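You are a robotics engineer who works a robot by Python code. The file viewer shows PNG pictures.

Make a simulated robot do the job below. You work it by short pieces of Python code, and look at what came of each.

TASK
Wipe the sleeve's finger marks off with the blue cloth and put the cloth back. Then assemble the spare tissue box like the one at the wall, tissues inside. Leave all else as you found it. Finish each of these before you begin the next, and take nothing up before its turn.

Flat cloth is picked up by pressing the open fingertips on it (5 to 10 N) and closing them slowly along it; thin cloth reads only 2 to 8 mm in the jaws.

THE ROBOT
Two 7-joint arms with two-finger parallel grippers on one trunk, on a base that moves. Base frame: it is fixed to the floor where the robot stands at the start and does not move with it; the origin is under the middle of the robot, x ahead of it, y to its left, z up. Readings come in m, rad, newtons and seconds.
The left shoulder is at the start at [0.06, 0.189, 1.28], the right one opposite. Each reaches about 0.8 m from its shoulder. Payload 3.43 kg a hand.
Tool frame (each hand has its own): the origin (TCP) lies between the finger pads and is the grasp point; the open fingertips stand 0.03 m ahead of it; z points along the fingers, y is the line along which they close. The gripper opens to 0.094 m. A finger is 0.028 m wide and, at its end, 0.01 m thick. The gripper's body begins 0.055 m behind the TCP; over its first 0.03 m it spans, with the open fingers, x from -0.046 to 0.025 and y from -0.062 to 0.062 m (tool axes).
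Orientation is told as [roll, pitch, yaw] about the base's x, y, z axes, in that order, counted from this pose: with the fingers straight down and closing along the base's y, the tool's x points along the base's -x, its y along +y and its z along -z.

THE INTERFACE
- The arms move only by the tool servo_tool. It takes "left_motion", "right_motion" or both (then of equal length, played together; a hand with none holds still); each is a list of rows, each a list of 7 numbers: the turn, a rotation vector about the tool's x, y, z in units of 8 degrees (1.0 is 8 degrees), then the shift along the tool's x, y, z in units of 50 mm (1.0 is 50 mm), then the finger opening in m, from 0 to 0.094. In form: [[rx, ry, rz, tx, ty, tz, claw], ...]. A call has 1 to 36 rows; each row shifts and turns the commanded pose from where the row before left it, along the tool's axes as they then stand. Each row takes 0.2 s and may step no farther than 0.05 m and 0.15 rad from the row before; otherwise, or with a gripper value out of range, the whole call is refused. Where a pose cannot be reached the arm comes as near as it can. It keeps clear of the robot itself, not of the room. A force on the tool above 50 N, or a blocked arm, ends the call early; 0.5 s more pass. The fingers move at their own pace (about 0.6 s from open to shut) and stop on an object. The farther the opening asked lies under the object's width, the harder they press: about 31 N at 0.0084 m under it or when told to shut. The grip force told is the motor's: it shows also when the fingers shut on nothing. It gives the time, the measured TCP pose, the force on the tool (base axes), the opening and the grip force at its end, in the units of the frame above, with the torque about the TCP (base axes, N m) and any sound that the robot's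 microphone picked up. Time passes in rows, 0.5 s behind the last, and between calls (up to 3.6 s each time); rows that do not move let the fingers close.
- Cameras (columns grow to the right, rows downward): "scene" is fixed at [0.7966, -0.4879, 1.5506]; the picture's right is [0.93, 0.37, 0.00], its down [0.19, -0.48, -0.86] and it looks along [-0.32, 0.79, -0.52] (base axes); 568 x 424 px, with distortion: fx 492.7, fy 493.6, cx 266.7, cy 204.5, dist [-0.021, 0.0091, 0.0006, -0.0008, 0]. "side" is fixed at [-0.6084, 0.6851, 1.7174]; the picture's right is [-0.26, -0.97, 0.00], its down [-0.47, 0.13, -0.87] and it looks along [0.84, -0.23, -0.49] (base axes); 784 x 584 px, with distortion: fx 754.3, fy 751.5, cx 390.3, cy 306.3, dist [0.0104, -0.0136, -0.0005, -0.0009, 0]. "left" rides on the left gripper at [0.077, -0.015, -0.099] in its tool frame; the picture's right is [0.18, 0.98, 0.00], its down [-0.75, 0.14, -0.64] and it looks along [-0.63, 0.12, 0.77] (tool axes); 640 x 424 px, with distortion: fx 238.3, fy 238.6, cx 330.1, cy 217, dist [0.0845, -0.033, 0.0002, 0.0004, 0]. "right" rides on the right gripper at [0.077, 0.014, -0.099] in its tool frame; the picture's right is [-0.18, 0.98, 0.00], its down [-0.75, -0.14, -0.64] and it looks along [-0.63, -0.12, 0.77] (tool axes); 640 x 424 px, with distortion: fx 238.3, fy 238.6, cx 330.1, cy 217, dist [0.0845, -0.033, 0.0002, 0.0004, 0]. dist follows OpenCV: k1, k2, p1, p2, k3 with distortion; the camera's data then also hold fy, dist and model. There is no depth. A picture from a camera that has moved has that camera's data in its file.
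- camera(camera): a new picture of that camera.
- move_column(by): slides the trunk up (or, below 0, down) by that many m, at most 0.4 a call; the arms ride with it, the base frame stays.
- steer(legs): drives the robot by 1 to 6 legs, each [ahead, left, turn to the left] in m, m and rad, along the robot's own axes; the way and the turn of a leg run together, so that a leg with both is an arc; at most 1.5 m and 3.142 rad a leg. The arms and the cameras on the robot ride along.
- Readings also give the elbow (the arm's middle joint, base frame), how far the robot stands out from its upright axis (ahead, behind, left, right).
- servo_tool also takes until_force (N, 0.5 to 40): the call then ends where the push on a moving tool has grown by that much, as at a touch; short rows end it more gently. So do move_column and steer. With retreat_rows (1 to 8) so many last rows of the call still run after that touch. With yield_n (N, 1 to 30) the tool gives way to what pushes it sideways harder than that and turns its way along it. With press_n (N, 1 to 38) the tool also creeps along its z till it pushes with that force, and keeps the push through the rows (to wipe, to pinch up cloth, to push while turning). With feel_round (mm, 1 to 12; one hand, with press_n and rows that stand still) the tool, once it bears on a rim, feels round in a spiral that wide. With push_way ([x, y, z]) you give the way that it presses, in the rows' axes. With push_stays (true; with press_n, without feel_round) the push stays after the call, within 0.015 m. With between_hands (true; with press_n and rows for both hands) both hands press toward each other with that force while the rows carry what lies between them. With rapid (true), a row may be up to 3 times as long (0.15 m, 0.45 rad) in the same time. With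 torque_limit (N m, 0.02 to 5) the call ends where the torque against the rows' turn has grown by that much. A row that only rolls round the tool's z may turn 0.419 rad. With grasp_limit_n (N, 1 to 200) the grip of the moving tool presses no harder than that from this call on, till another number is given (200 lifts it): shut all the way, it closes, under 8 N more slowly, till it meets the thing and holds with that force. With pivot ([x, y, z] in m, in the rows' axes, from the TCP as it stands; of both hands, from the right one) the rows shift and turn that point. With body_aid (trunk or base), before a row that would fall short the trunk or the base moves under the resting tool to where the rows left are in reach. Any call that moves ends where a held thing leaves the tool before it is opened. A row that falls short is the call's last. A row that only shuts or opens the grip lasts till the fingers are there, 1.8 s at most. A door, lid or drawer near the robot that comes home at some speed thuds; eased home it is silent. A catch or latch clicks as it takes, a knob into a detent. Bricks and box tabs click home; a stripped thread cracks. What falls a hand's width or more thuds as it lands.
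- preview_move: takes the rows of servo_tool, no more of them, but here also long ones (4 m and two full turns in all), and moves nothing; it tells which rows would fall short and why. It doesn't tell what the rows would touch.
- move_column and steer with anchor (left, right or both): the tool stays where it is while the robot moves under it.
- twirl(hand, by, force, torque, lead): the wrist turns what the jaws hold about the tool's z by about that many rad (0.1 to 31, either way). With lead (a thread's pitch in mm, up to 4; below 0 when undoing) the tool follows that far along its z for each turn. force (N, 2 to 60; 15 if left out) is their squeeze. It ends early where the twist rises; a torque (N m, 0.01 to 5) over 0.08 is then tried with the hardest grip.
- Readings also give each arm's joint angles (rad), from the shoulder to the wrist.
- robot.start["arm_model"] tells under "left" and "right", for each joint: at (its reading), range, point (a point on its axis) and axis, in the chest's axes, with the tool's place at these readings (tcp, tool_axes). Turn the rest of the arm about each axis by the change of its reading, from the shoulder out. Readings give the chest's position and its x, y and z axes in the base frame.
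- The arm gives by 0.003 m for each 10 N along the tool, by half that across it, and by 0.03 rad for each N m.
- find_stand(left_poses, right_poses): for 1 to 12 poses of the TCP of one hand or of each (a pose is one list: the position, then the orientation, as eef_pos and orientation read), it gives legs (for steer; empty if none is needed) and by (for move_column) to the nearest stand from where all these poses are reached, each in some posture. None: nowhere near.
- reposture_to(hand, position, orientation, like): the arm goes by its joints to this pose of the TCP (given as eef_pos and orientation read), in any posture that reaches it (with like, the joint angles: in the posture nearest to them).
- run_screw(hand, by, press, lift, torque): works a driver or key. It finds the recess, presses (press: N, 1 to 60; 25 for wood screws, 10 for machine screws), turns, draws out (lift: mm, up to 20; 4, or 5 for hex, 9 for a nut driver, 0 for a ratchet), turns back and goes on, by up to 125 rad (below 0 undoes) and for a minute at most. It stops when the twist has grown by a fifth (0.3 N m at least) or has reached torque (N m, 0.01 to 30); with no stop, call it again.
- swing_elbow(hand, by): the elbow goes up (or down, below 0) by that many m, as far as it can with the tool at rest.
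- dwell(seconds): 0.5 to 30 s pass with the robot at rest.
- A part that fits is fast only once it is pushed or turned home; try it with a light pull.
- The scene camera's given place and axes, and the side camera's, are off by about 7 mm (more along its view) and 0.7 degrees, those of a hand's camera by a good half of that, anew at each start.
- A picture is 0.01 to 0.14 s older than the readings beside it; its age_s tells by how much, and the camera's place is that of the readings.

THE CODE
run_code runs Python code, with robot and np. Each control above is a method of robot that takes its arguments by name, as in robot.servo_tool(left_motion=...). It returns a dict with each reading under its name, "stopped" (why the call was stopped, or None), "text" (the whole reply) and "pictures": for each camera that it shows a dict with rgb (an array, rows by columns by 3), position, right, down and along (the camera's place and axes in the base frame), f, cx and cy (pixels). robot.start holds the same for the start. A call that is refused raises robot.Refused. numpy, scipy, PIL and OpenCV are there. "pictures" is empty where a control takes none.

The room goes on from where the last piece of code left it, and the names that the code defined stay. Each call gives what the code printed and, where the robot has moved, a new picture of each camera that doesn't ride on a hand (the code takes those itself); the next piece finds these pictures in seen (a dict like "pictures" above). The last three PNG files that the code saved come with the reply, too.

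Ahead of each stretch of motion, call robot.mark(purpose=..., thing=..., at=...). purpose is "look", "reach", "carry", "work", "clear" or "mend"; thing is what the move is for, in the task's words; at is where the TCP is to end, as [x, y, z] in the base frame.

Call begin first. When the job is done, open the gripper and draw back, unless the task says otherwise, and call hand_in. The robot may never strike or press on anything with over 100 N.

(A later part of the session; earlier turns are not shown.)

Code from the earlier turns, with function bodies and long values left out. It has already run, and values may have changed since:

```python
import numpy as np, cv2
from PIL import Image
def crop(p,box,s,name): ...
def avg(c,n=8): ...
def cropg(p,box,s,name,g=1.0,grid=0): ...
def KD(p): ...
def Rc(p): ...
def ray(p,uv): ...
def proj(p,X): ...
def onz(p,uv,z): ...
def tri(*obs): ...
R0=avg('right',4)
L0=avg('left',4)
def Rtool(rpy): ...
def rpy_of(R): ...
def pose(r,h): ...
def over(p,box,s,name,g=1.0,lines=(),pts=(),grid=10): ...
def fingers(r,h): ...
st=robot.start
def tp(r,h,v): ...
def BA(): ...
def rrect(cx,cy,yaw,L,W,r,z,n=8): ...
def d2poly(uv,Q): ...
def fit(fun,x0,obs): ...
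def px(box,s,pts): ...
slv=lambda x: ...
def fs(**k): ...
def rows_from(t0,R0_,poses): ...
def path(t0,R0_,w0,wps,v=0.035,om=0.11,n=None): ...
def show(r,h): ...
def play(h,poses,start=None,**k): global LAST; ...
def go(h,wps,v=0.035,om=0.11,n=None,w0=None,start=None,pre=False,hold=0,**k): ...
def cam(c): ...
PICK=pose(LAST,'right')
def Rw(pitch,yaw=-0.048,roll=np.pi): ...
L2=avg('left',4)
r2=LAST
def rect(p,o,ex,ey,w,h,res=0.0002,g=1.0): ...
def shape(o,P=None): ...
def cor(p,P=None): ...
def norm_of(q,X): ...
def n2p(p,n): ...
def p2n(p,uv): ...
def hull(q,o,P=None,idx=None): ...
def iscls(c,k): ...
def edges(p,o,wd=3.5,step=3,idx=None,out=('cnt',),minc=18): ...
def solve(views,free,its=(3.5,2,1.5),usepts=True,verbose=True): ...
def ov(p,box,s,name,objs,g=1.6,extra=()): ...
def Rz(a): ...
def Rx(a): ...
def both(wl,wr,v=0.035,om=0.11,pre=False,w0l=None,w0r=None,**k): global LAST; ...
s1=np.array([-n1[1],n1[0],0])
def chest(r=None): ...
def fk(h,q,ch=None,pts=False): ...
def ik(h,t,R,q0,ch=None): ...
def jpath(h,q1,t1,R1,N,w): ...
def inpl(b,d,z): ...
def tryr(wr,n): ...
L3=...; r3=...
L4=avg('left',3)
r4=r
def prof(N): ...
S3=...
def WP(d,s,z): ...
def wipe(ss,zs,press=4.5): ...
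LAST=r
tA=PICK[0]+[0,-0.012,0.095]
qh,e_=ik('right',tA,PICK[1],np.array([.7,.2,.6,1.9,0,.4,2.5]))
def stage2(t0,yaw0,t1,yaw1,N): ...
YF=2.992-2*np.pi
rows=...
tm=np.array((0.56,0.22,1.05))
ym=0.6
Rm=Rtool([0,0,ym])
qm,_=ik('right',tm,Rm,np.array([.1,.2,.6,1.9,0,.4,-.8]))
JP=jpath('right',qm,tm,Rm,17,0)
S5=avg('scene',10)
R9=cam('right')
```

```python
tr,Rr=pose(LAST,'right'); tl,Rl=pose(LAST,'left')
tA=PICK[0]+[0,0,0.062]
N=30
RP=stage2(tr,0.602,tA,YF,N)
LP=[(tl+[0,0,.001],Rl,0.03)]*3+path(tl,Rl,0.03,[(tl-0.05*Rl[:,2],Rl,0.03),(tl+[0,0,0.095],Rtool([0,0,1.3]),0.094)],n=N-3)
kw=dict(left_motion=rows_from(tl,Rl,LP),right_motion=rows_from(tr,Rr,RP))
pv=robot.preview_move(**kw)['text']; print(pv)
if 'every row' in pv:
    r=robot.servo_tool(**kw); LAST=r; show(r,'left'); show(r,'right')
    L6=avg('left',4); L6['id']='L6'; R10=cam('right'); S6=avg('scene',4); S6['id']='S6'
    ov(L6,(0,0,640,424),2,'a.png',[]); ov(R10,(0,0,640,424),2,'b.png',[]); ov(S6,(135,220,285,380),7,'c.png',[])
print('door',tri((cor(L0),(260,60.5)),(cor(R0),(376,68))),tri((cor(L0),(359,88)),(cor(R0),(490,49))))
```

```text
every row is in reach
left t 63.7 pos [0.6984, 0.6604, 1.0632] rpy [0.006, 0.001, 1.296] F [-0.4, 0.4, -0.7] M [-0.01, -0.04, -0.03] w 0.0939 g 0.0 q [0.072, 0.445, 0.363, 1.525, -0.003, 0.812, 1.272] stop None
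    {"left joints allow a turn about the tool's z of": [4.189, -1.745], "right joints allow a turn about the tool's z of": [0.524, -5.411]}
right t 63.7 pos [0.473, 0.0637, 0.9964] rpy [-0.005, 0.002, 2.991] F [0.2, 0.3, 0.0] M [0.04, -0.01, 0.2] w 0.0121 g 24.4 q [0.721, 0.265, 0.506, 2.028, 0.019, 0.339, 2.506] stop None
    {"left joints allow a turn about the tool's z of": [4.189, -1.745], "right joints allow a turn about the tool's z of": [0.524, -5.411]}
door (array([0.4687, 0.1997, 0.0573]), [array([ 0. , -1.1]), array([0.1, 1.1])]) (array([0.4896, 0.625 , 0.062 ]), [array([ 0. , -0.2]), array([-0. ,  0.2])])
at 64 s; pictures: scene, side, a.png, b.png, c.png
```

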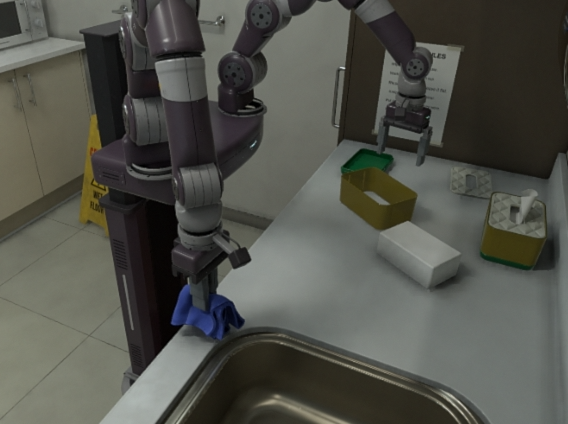

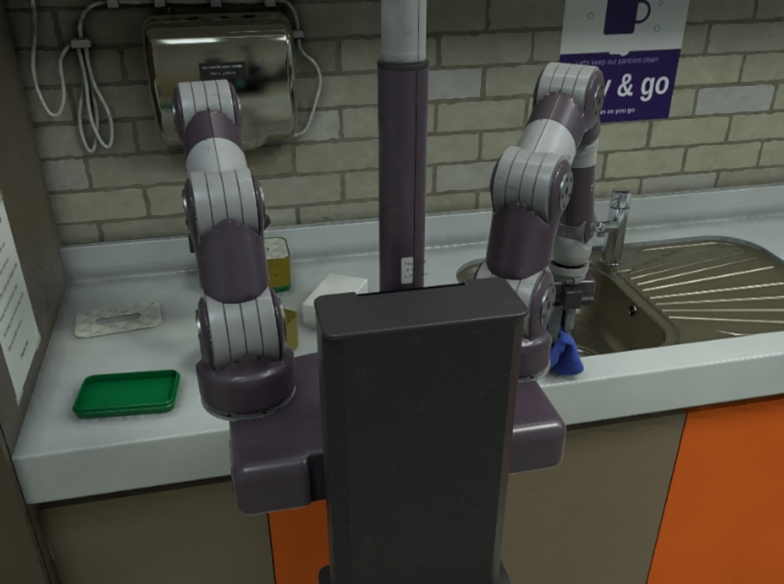

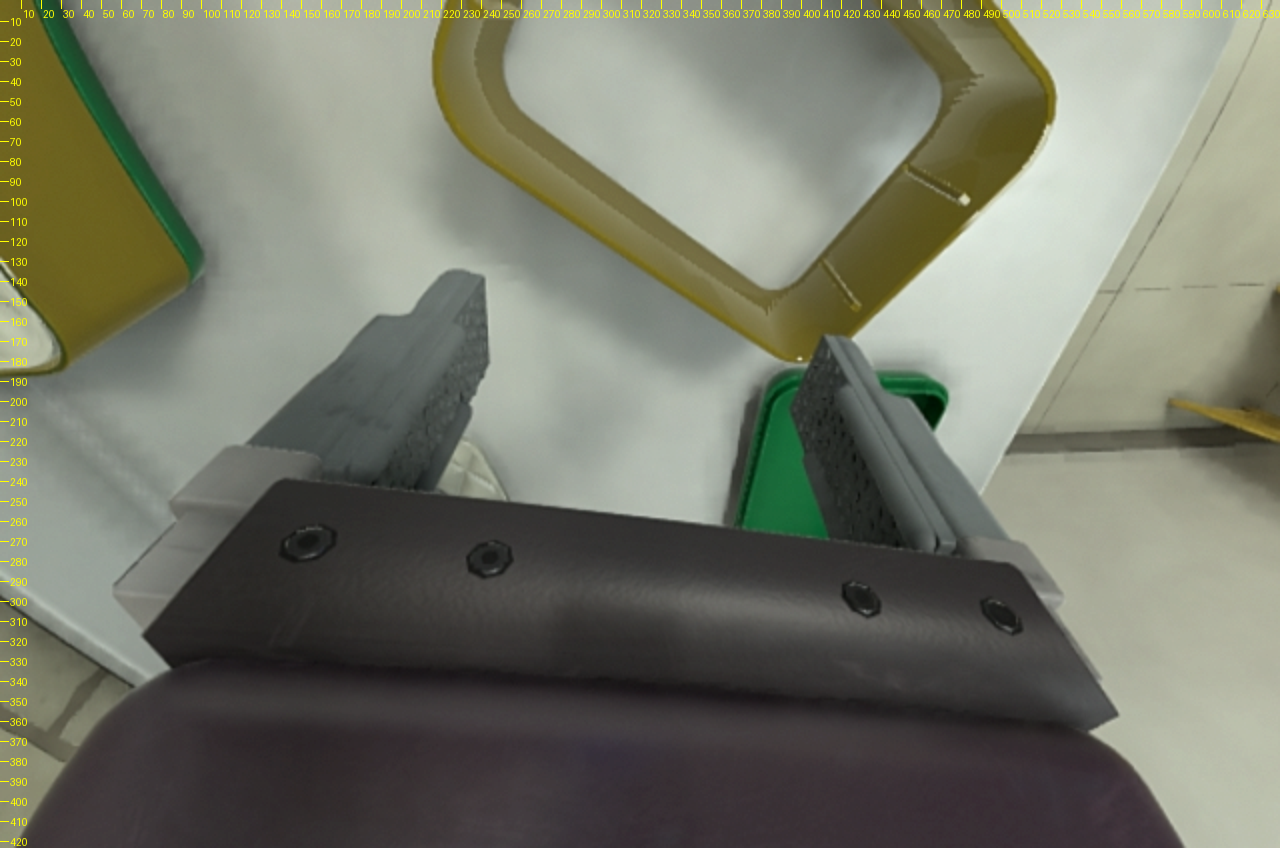

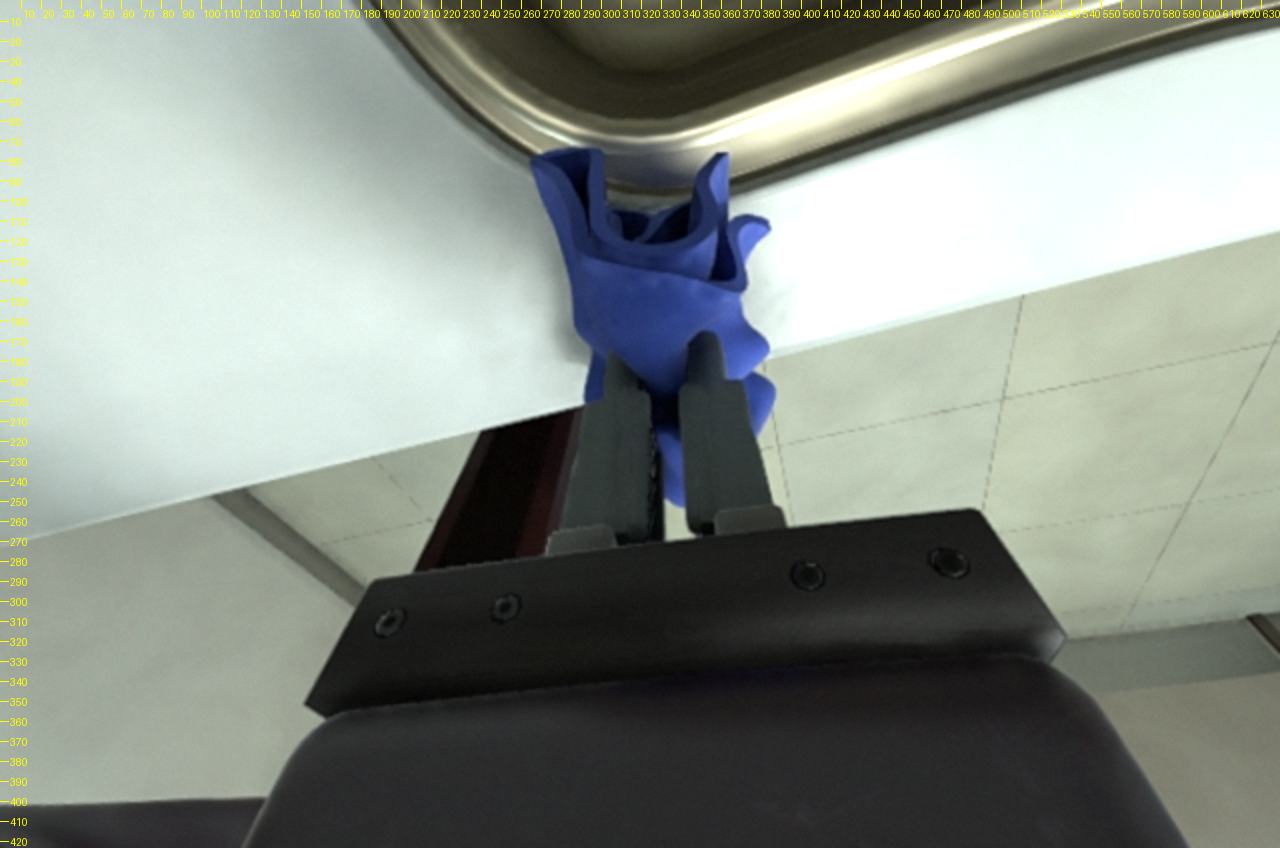

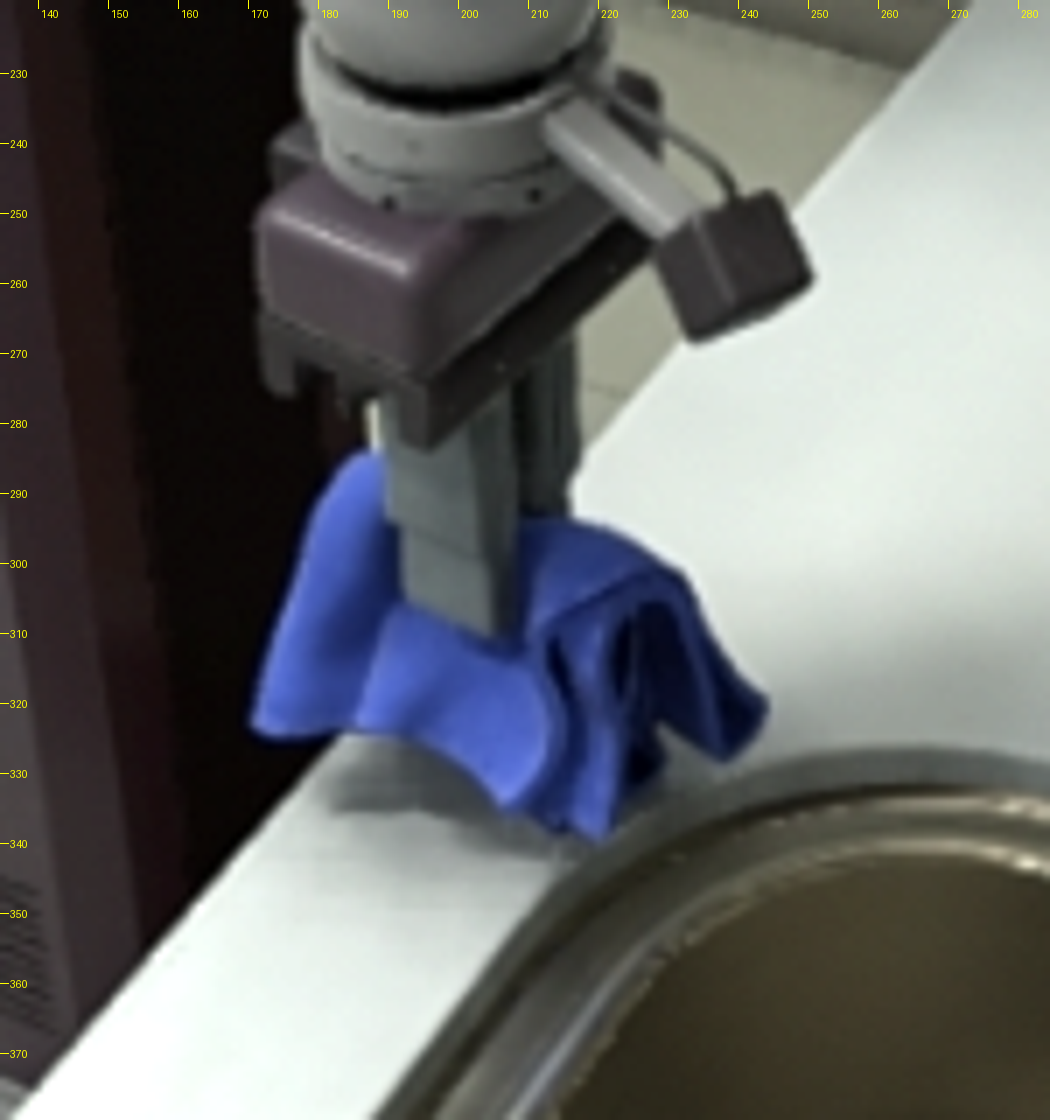

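```python
ey=-PICK[1][:,1]; ey[2]=0; pc=np.r_[PICK[0][:2]+[0.002,0],0]
r=go('right',[(pc+0.0*ey+[0,0,.988],PICK[1],0),(pc+0.012*ey+[0,0,.974],PICK[1],0),(pc-0.001*ey+[0,0,.955],PICK[1],0)],v=0.008)
ov(cam('right'),(0,0,640,424),2,'b.png',[]); ov(cam('scene'),(135,240,285,390),7,'c.png',[])
```

```text
right t 66.1 pos [0.4728, 0.0619, 0.9581] rpy [0.001, 0.005, 2.988] F [1.4, 0.5, 1.5] M [0.09, -0.05, 0.17] w 0.0121 g 24.3 q [0.723, 0.37, 0.565, 1.976, 0.021, 0.225, 2.506] stop None
    {"right joints allow a turn about the tool's z of": [0.524, -5.411]}
at 66 s; pictures: scene, side, b.png, c.png
```

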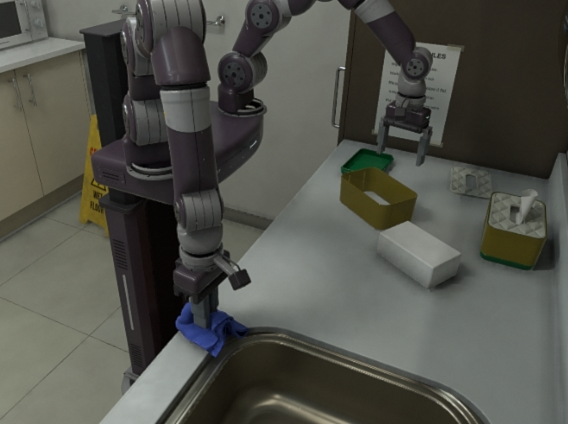

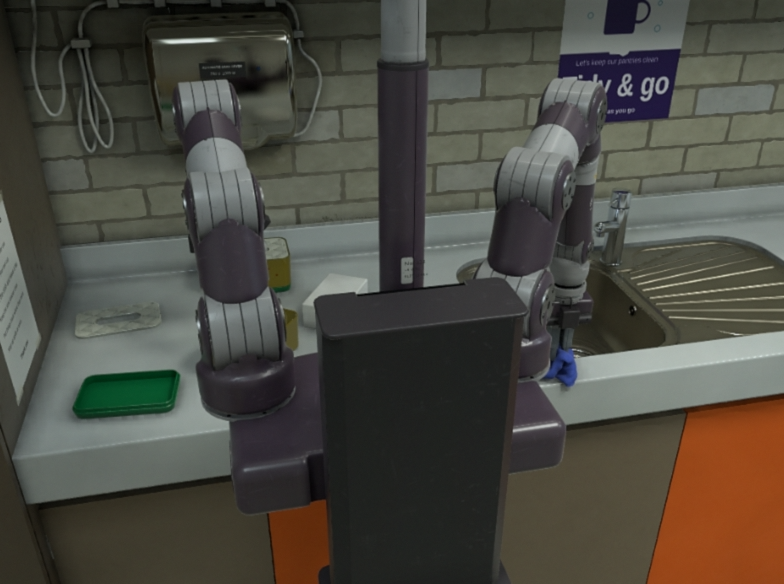

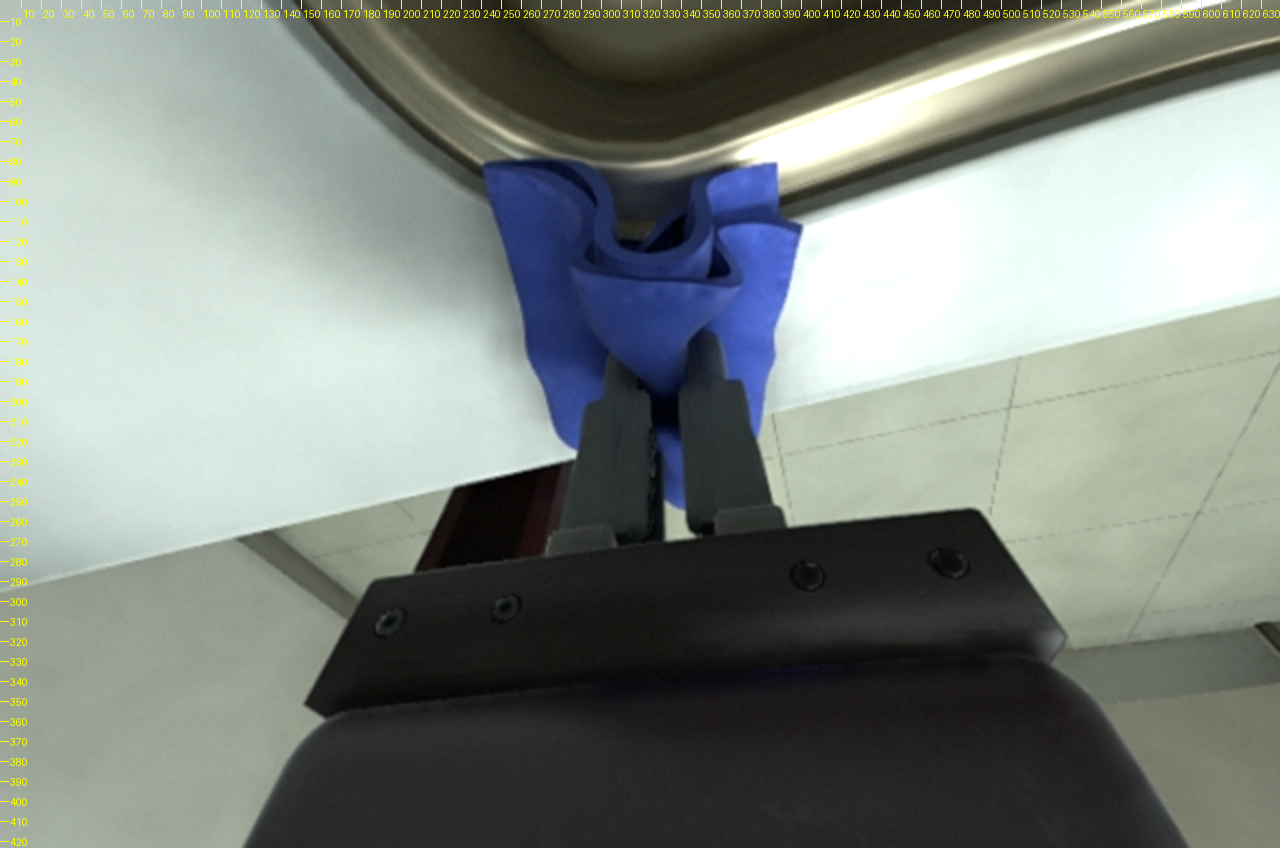

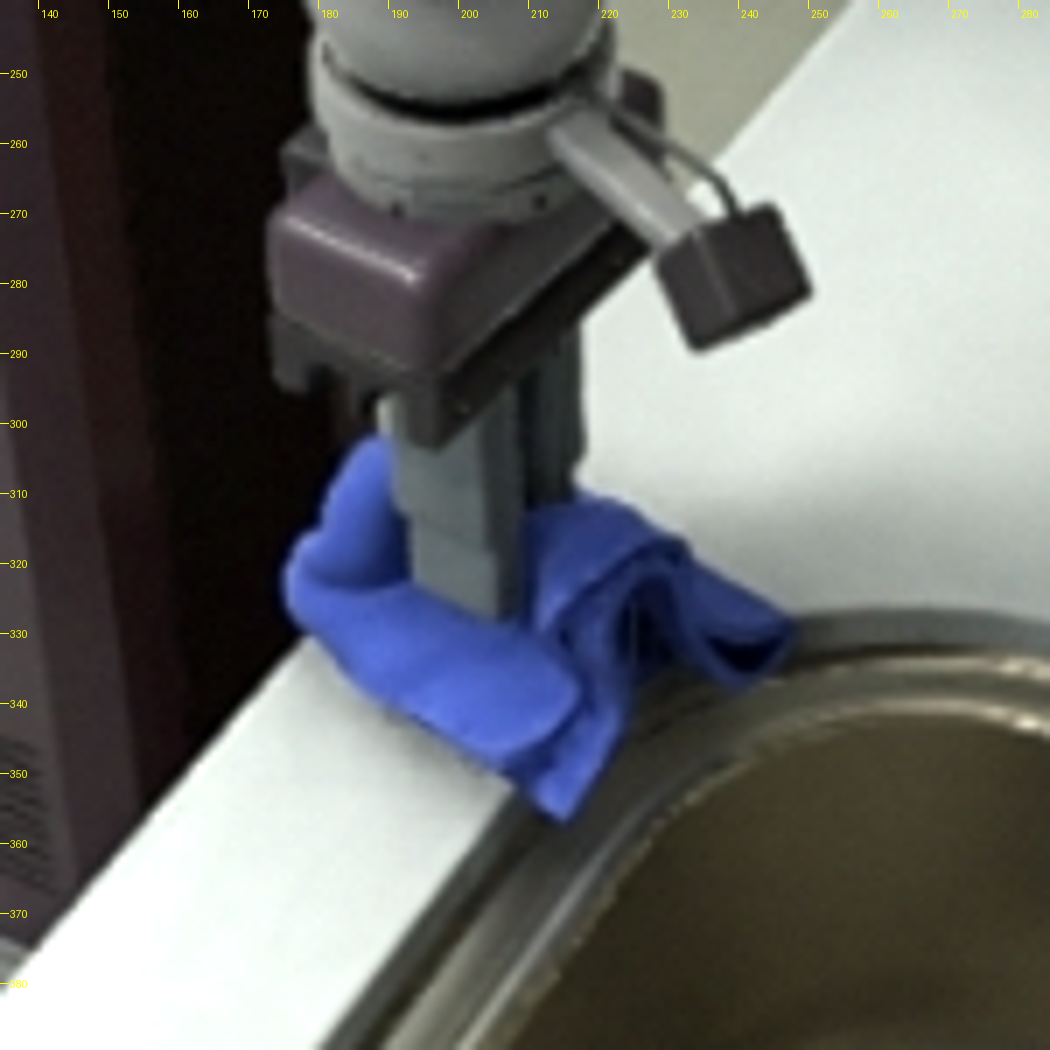

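```python
r=go('right',[(pc+0.04*ey+[0,0,.960],PICK[1],0)],v=0.01)
ov(cam('right'),(0,0,640,424),2,'b.png',[]); ov(cam('scene'),(135,240,285,390),7,'c.png',[]); ov(cam('side'),(500,320,610,400),9,'a.png',[])
```

```text
right t 68.0 pos [0.4794, 0.1023, 0.9595] rpy [0.004, 0.004, 2.992] F [0.1, 0.8, 1.6] M [-0.01, 0.0, 0.17] w 0.0121 g 24.0 q [0.6, 0.319, 0.593, 2.046, 0.0, 0.176, 2.644] stop None
    {"right joints allow a turn about the tool's z of": [0.349, -5.585]}
at 68 s; pictures: scene, side, b.png, c.png, a.png
```

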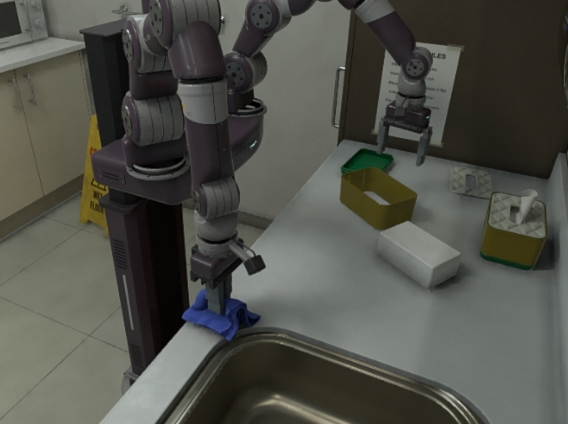

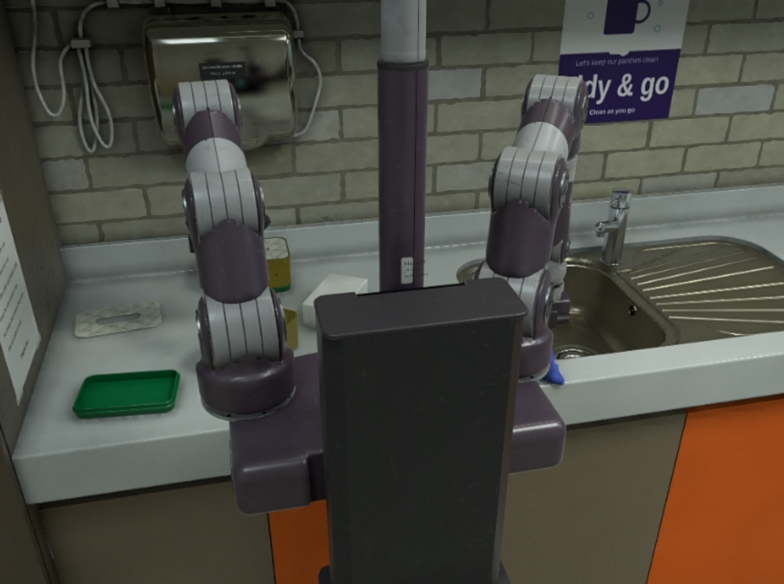

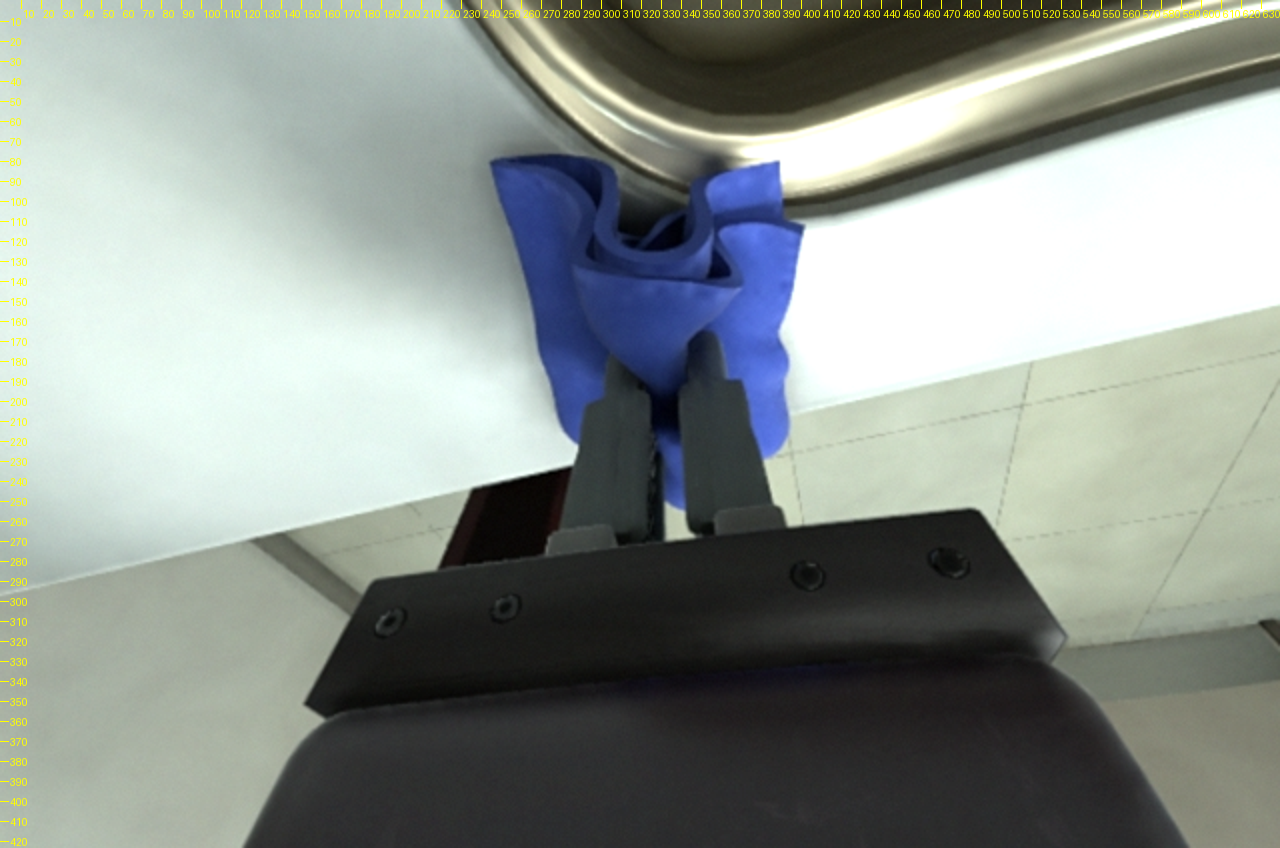

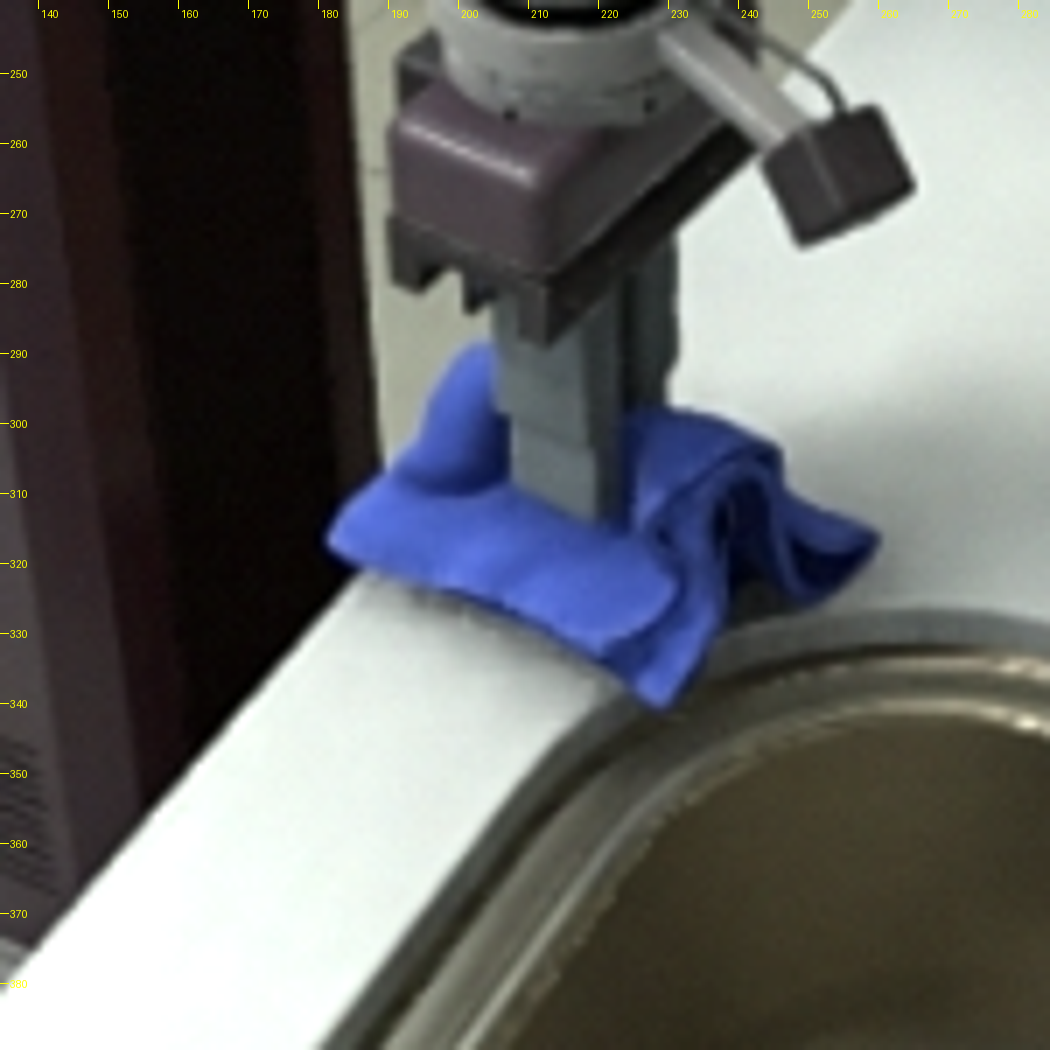

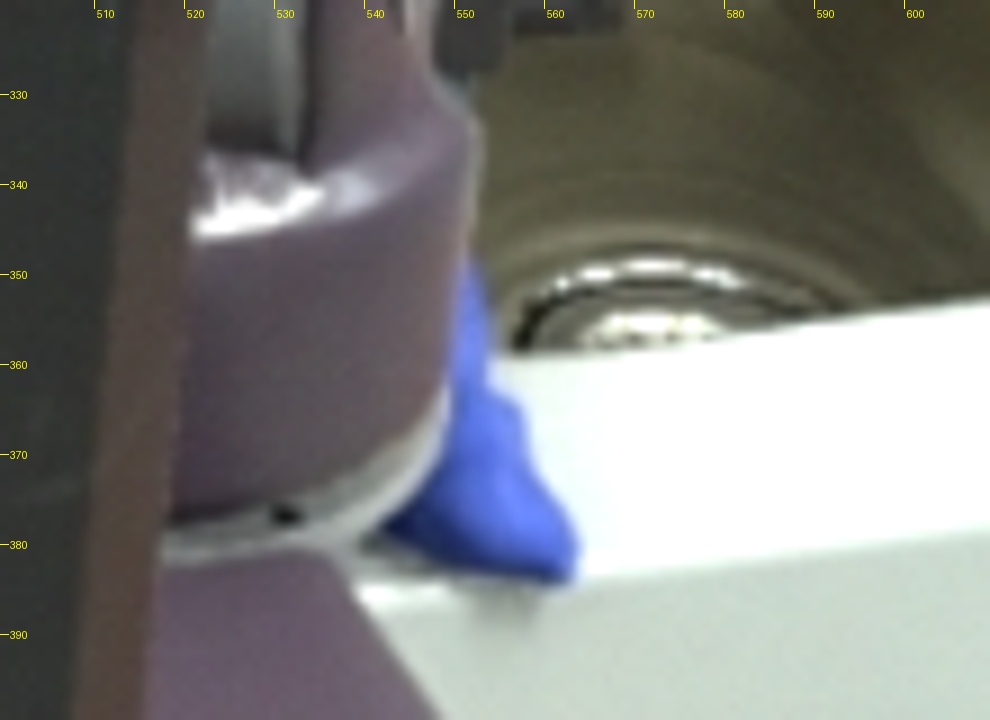

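```python
r=go('right',[(pc+0.035*ey+[0.001,0,.953],PICK[1],0),(pc+0.002*ey+[0.003,0,.948],PICK[1],0)],v=0.01)
robot.mark(purpose='clear',thing='blue cloth',at=(pc+[0,0,1.03]).tolist())
ws=[0,0]+list(np.linspace(0.016,0.072,10))
r=robot.servo_tool(right_motion=[[0,0,0,0,0,0,float(w)] for w in ws],press_n=5); LAST=r; show(r,'right')
if r['right_width']>0.05:
    t,R=pose(LAST,'right'); r=go('right',[(np.r_[t[:2],1.04],R,0.072)])
ov(cam('right'),(0,0,640,424),2,'b.png',[]); ov(cam('scene'),(135,240,285,390),7,'c.png',[],extra=[rrect(.474,.064,-.15,.098,.153,.002,.915)]); ov(cam('side'),(500,320,610,400),9,'a.png',[])
```

```text
right t 69.8 pos [0.4794, 0.0659, 0.9505] rpy [-0.012, 0.001, 2.994] F [0.2, 1.8, 8.4] M [0.18, -0.09, 0.07] w 0.0122 g 24.8 q [0.703, 0.394, 0.571, 1.953, 0.042, 0.229, 2.498] stop None
    {"right joints allow a turn about the tool's z of": [0.524, -5.411]}
right t 72.7 pos [0.4773, 0.0652, 0.9435] rpy [-0.01, 0.003, 2.994] F [0.1, 0.2, 1.7] M [0.07, -0.01, 0.02] w 0.0717 g 0.1 q [0.707, 0.41, 0.583, 1.946, 0.042, 0.204, 2.496] stop None
    {'left_mean force': [0.01, -0.01, 0.24], 'right_mean force': [-0.04, 0.19, 2.6], "right joints allow a turn about the tool's z of": [0.524, -5.411]}
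right t 74.1 pos [0.478, 0.066, 1.0388] rpy [-0.006, 0.004, 2.993] F [-0.8, -0.4, 0.1] M [-0.03, 0.01, 0.0] w 0.0717 g 0.1 q [0.702, 0.175, 0.445, 2.046, 0.016, 0.475, 2.527] stop None
    {"right joints allow a turn about the tool's z of": [0.349, -5.411]}
at 74 s; pictures: scene, side, b.png, c.png, a.png
```

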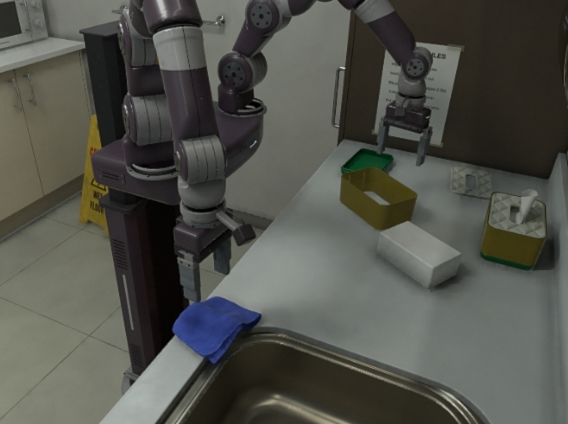

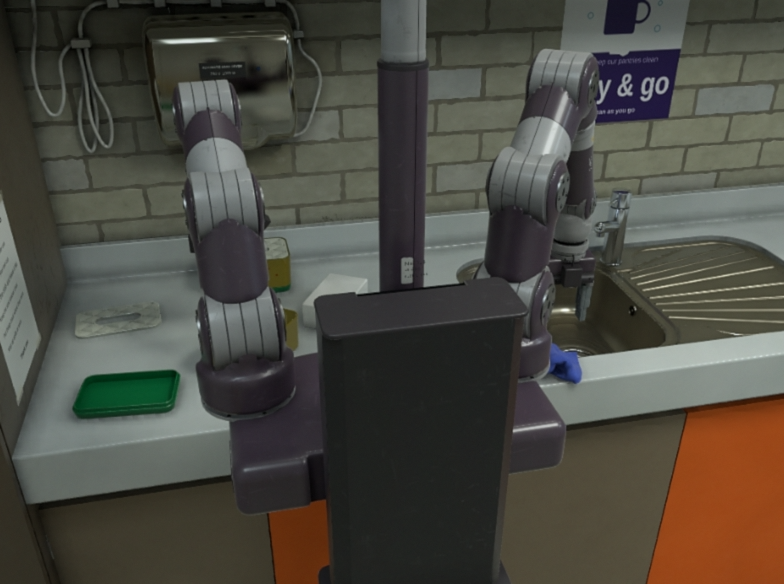

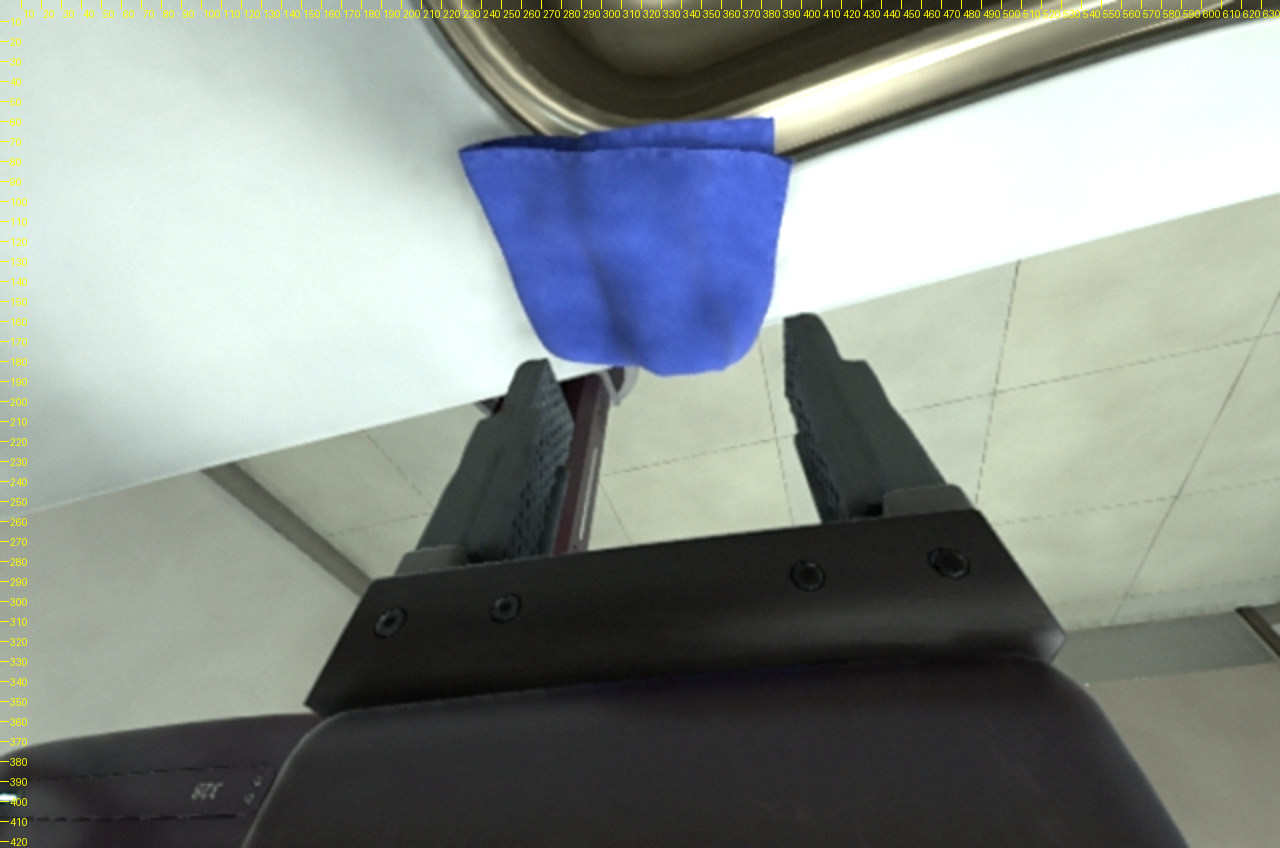

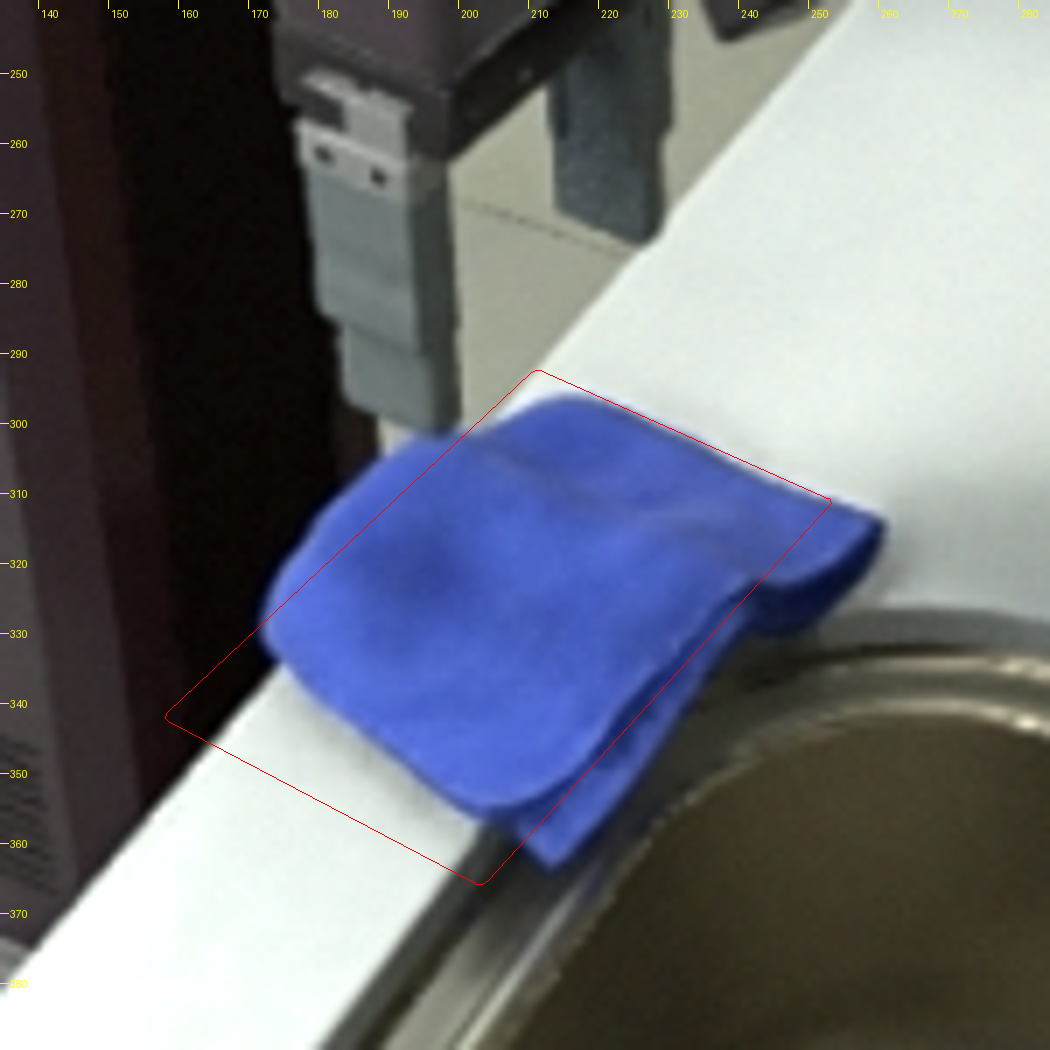

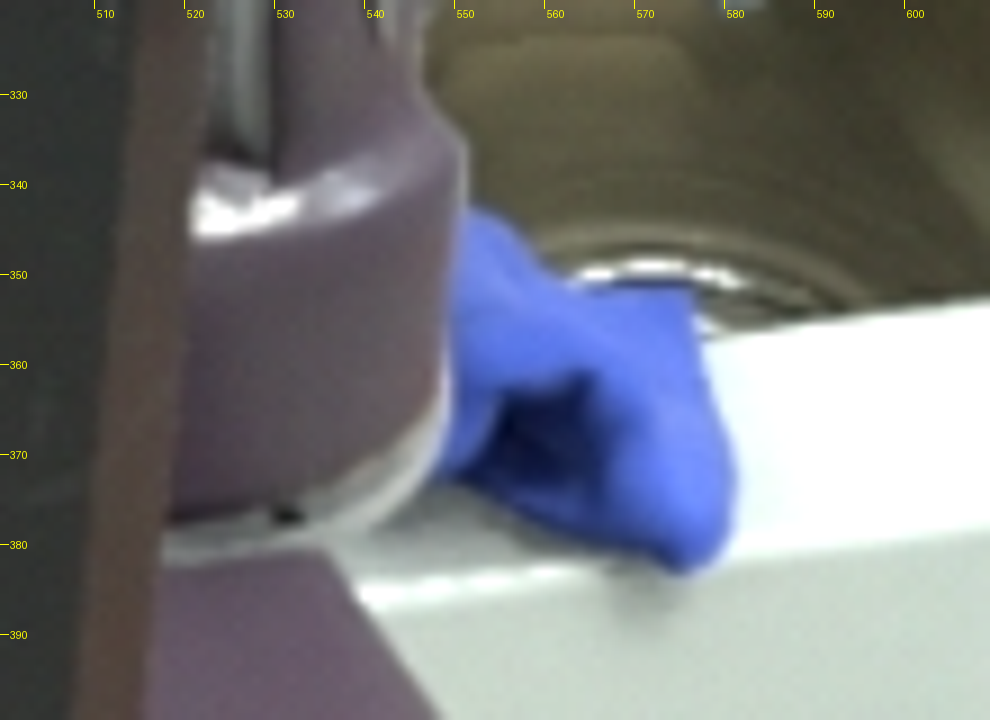

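```python
ims=[]
for p,box in [(L6,(190,125,260,215)),(L6,(385,155,455,245)),(L2,(190,125,260,215)),(L0,(385,155,455,245))]:
    cropg(p,box,10,'t.png',1.8,10); ims.append(np.array(Image.open('t.png')))
Image.fromarray(np.hstack(ims[:2])).save('a.png'); Image.fromarray(np.hstack(ims[2:])).save('b.png')
cropg(L3,(245,135,395,225),10,'c.png',1.8,10)
CT=np.array([0.077,-0.015,-0.099])
for p,r_ in [(L0,st),(L2,r2),(L3,r3),(L4,r4)]:
    t,R=pose(r_,'left'); print(R.T@(p['position']-t),(Rc(p)@R).ravel())
```

```text
[ 0.0785 -0.0135 -0.1006] [ 0.1832  0.9831 -0.0014 -0.7526  0.1394 -0.6435 -0.6325  0.1189  0.7654]
[ 0.0786 -0.0145 -0.0995] [ 0.1849  0.9827 -0.0012 -0.7531  0.1408 -0.6427 -0.6315  0.1196  0.7661]
[ 0.0786 -0.015  -0.1014] [ 0.181   0.9835 -0.0005 -0.7538  0.1383 -0.6424 -0.6317  0.1166  0.7664]
[ 0.0775 -0.0125 -0.1007] [ 0.185   0.9827  0.0004 -0.7538  0.1422 -0.6416 -0.6305  0.1183  0.7671]
at 74 s; pictures: a.png, b.png, c.png
```

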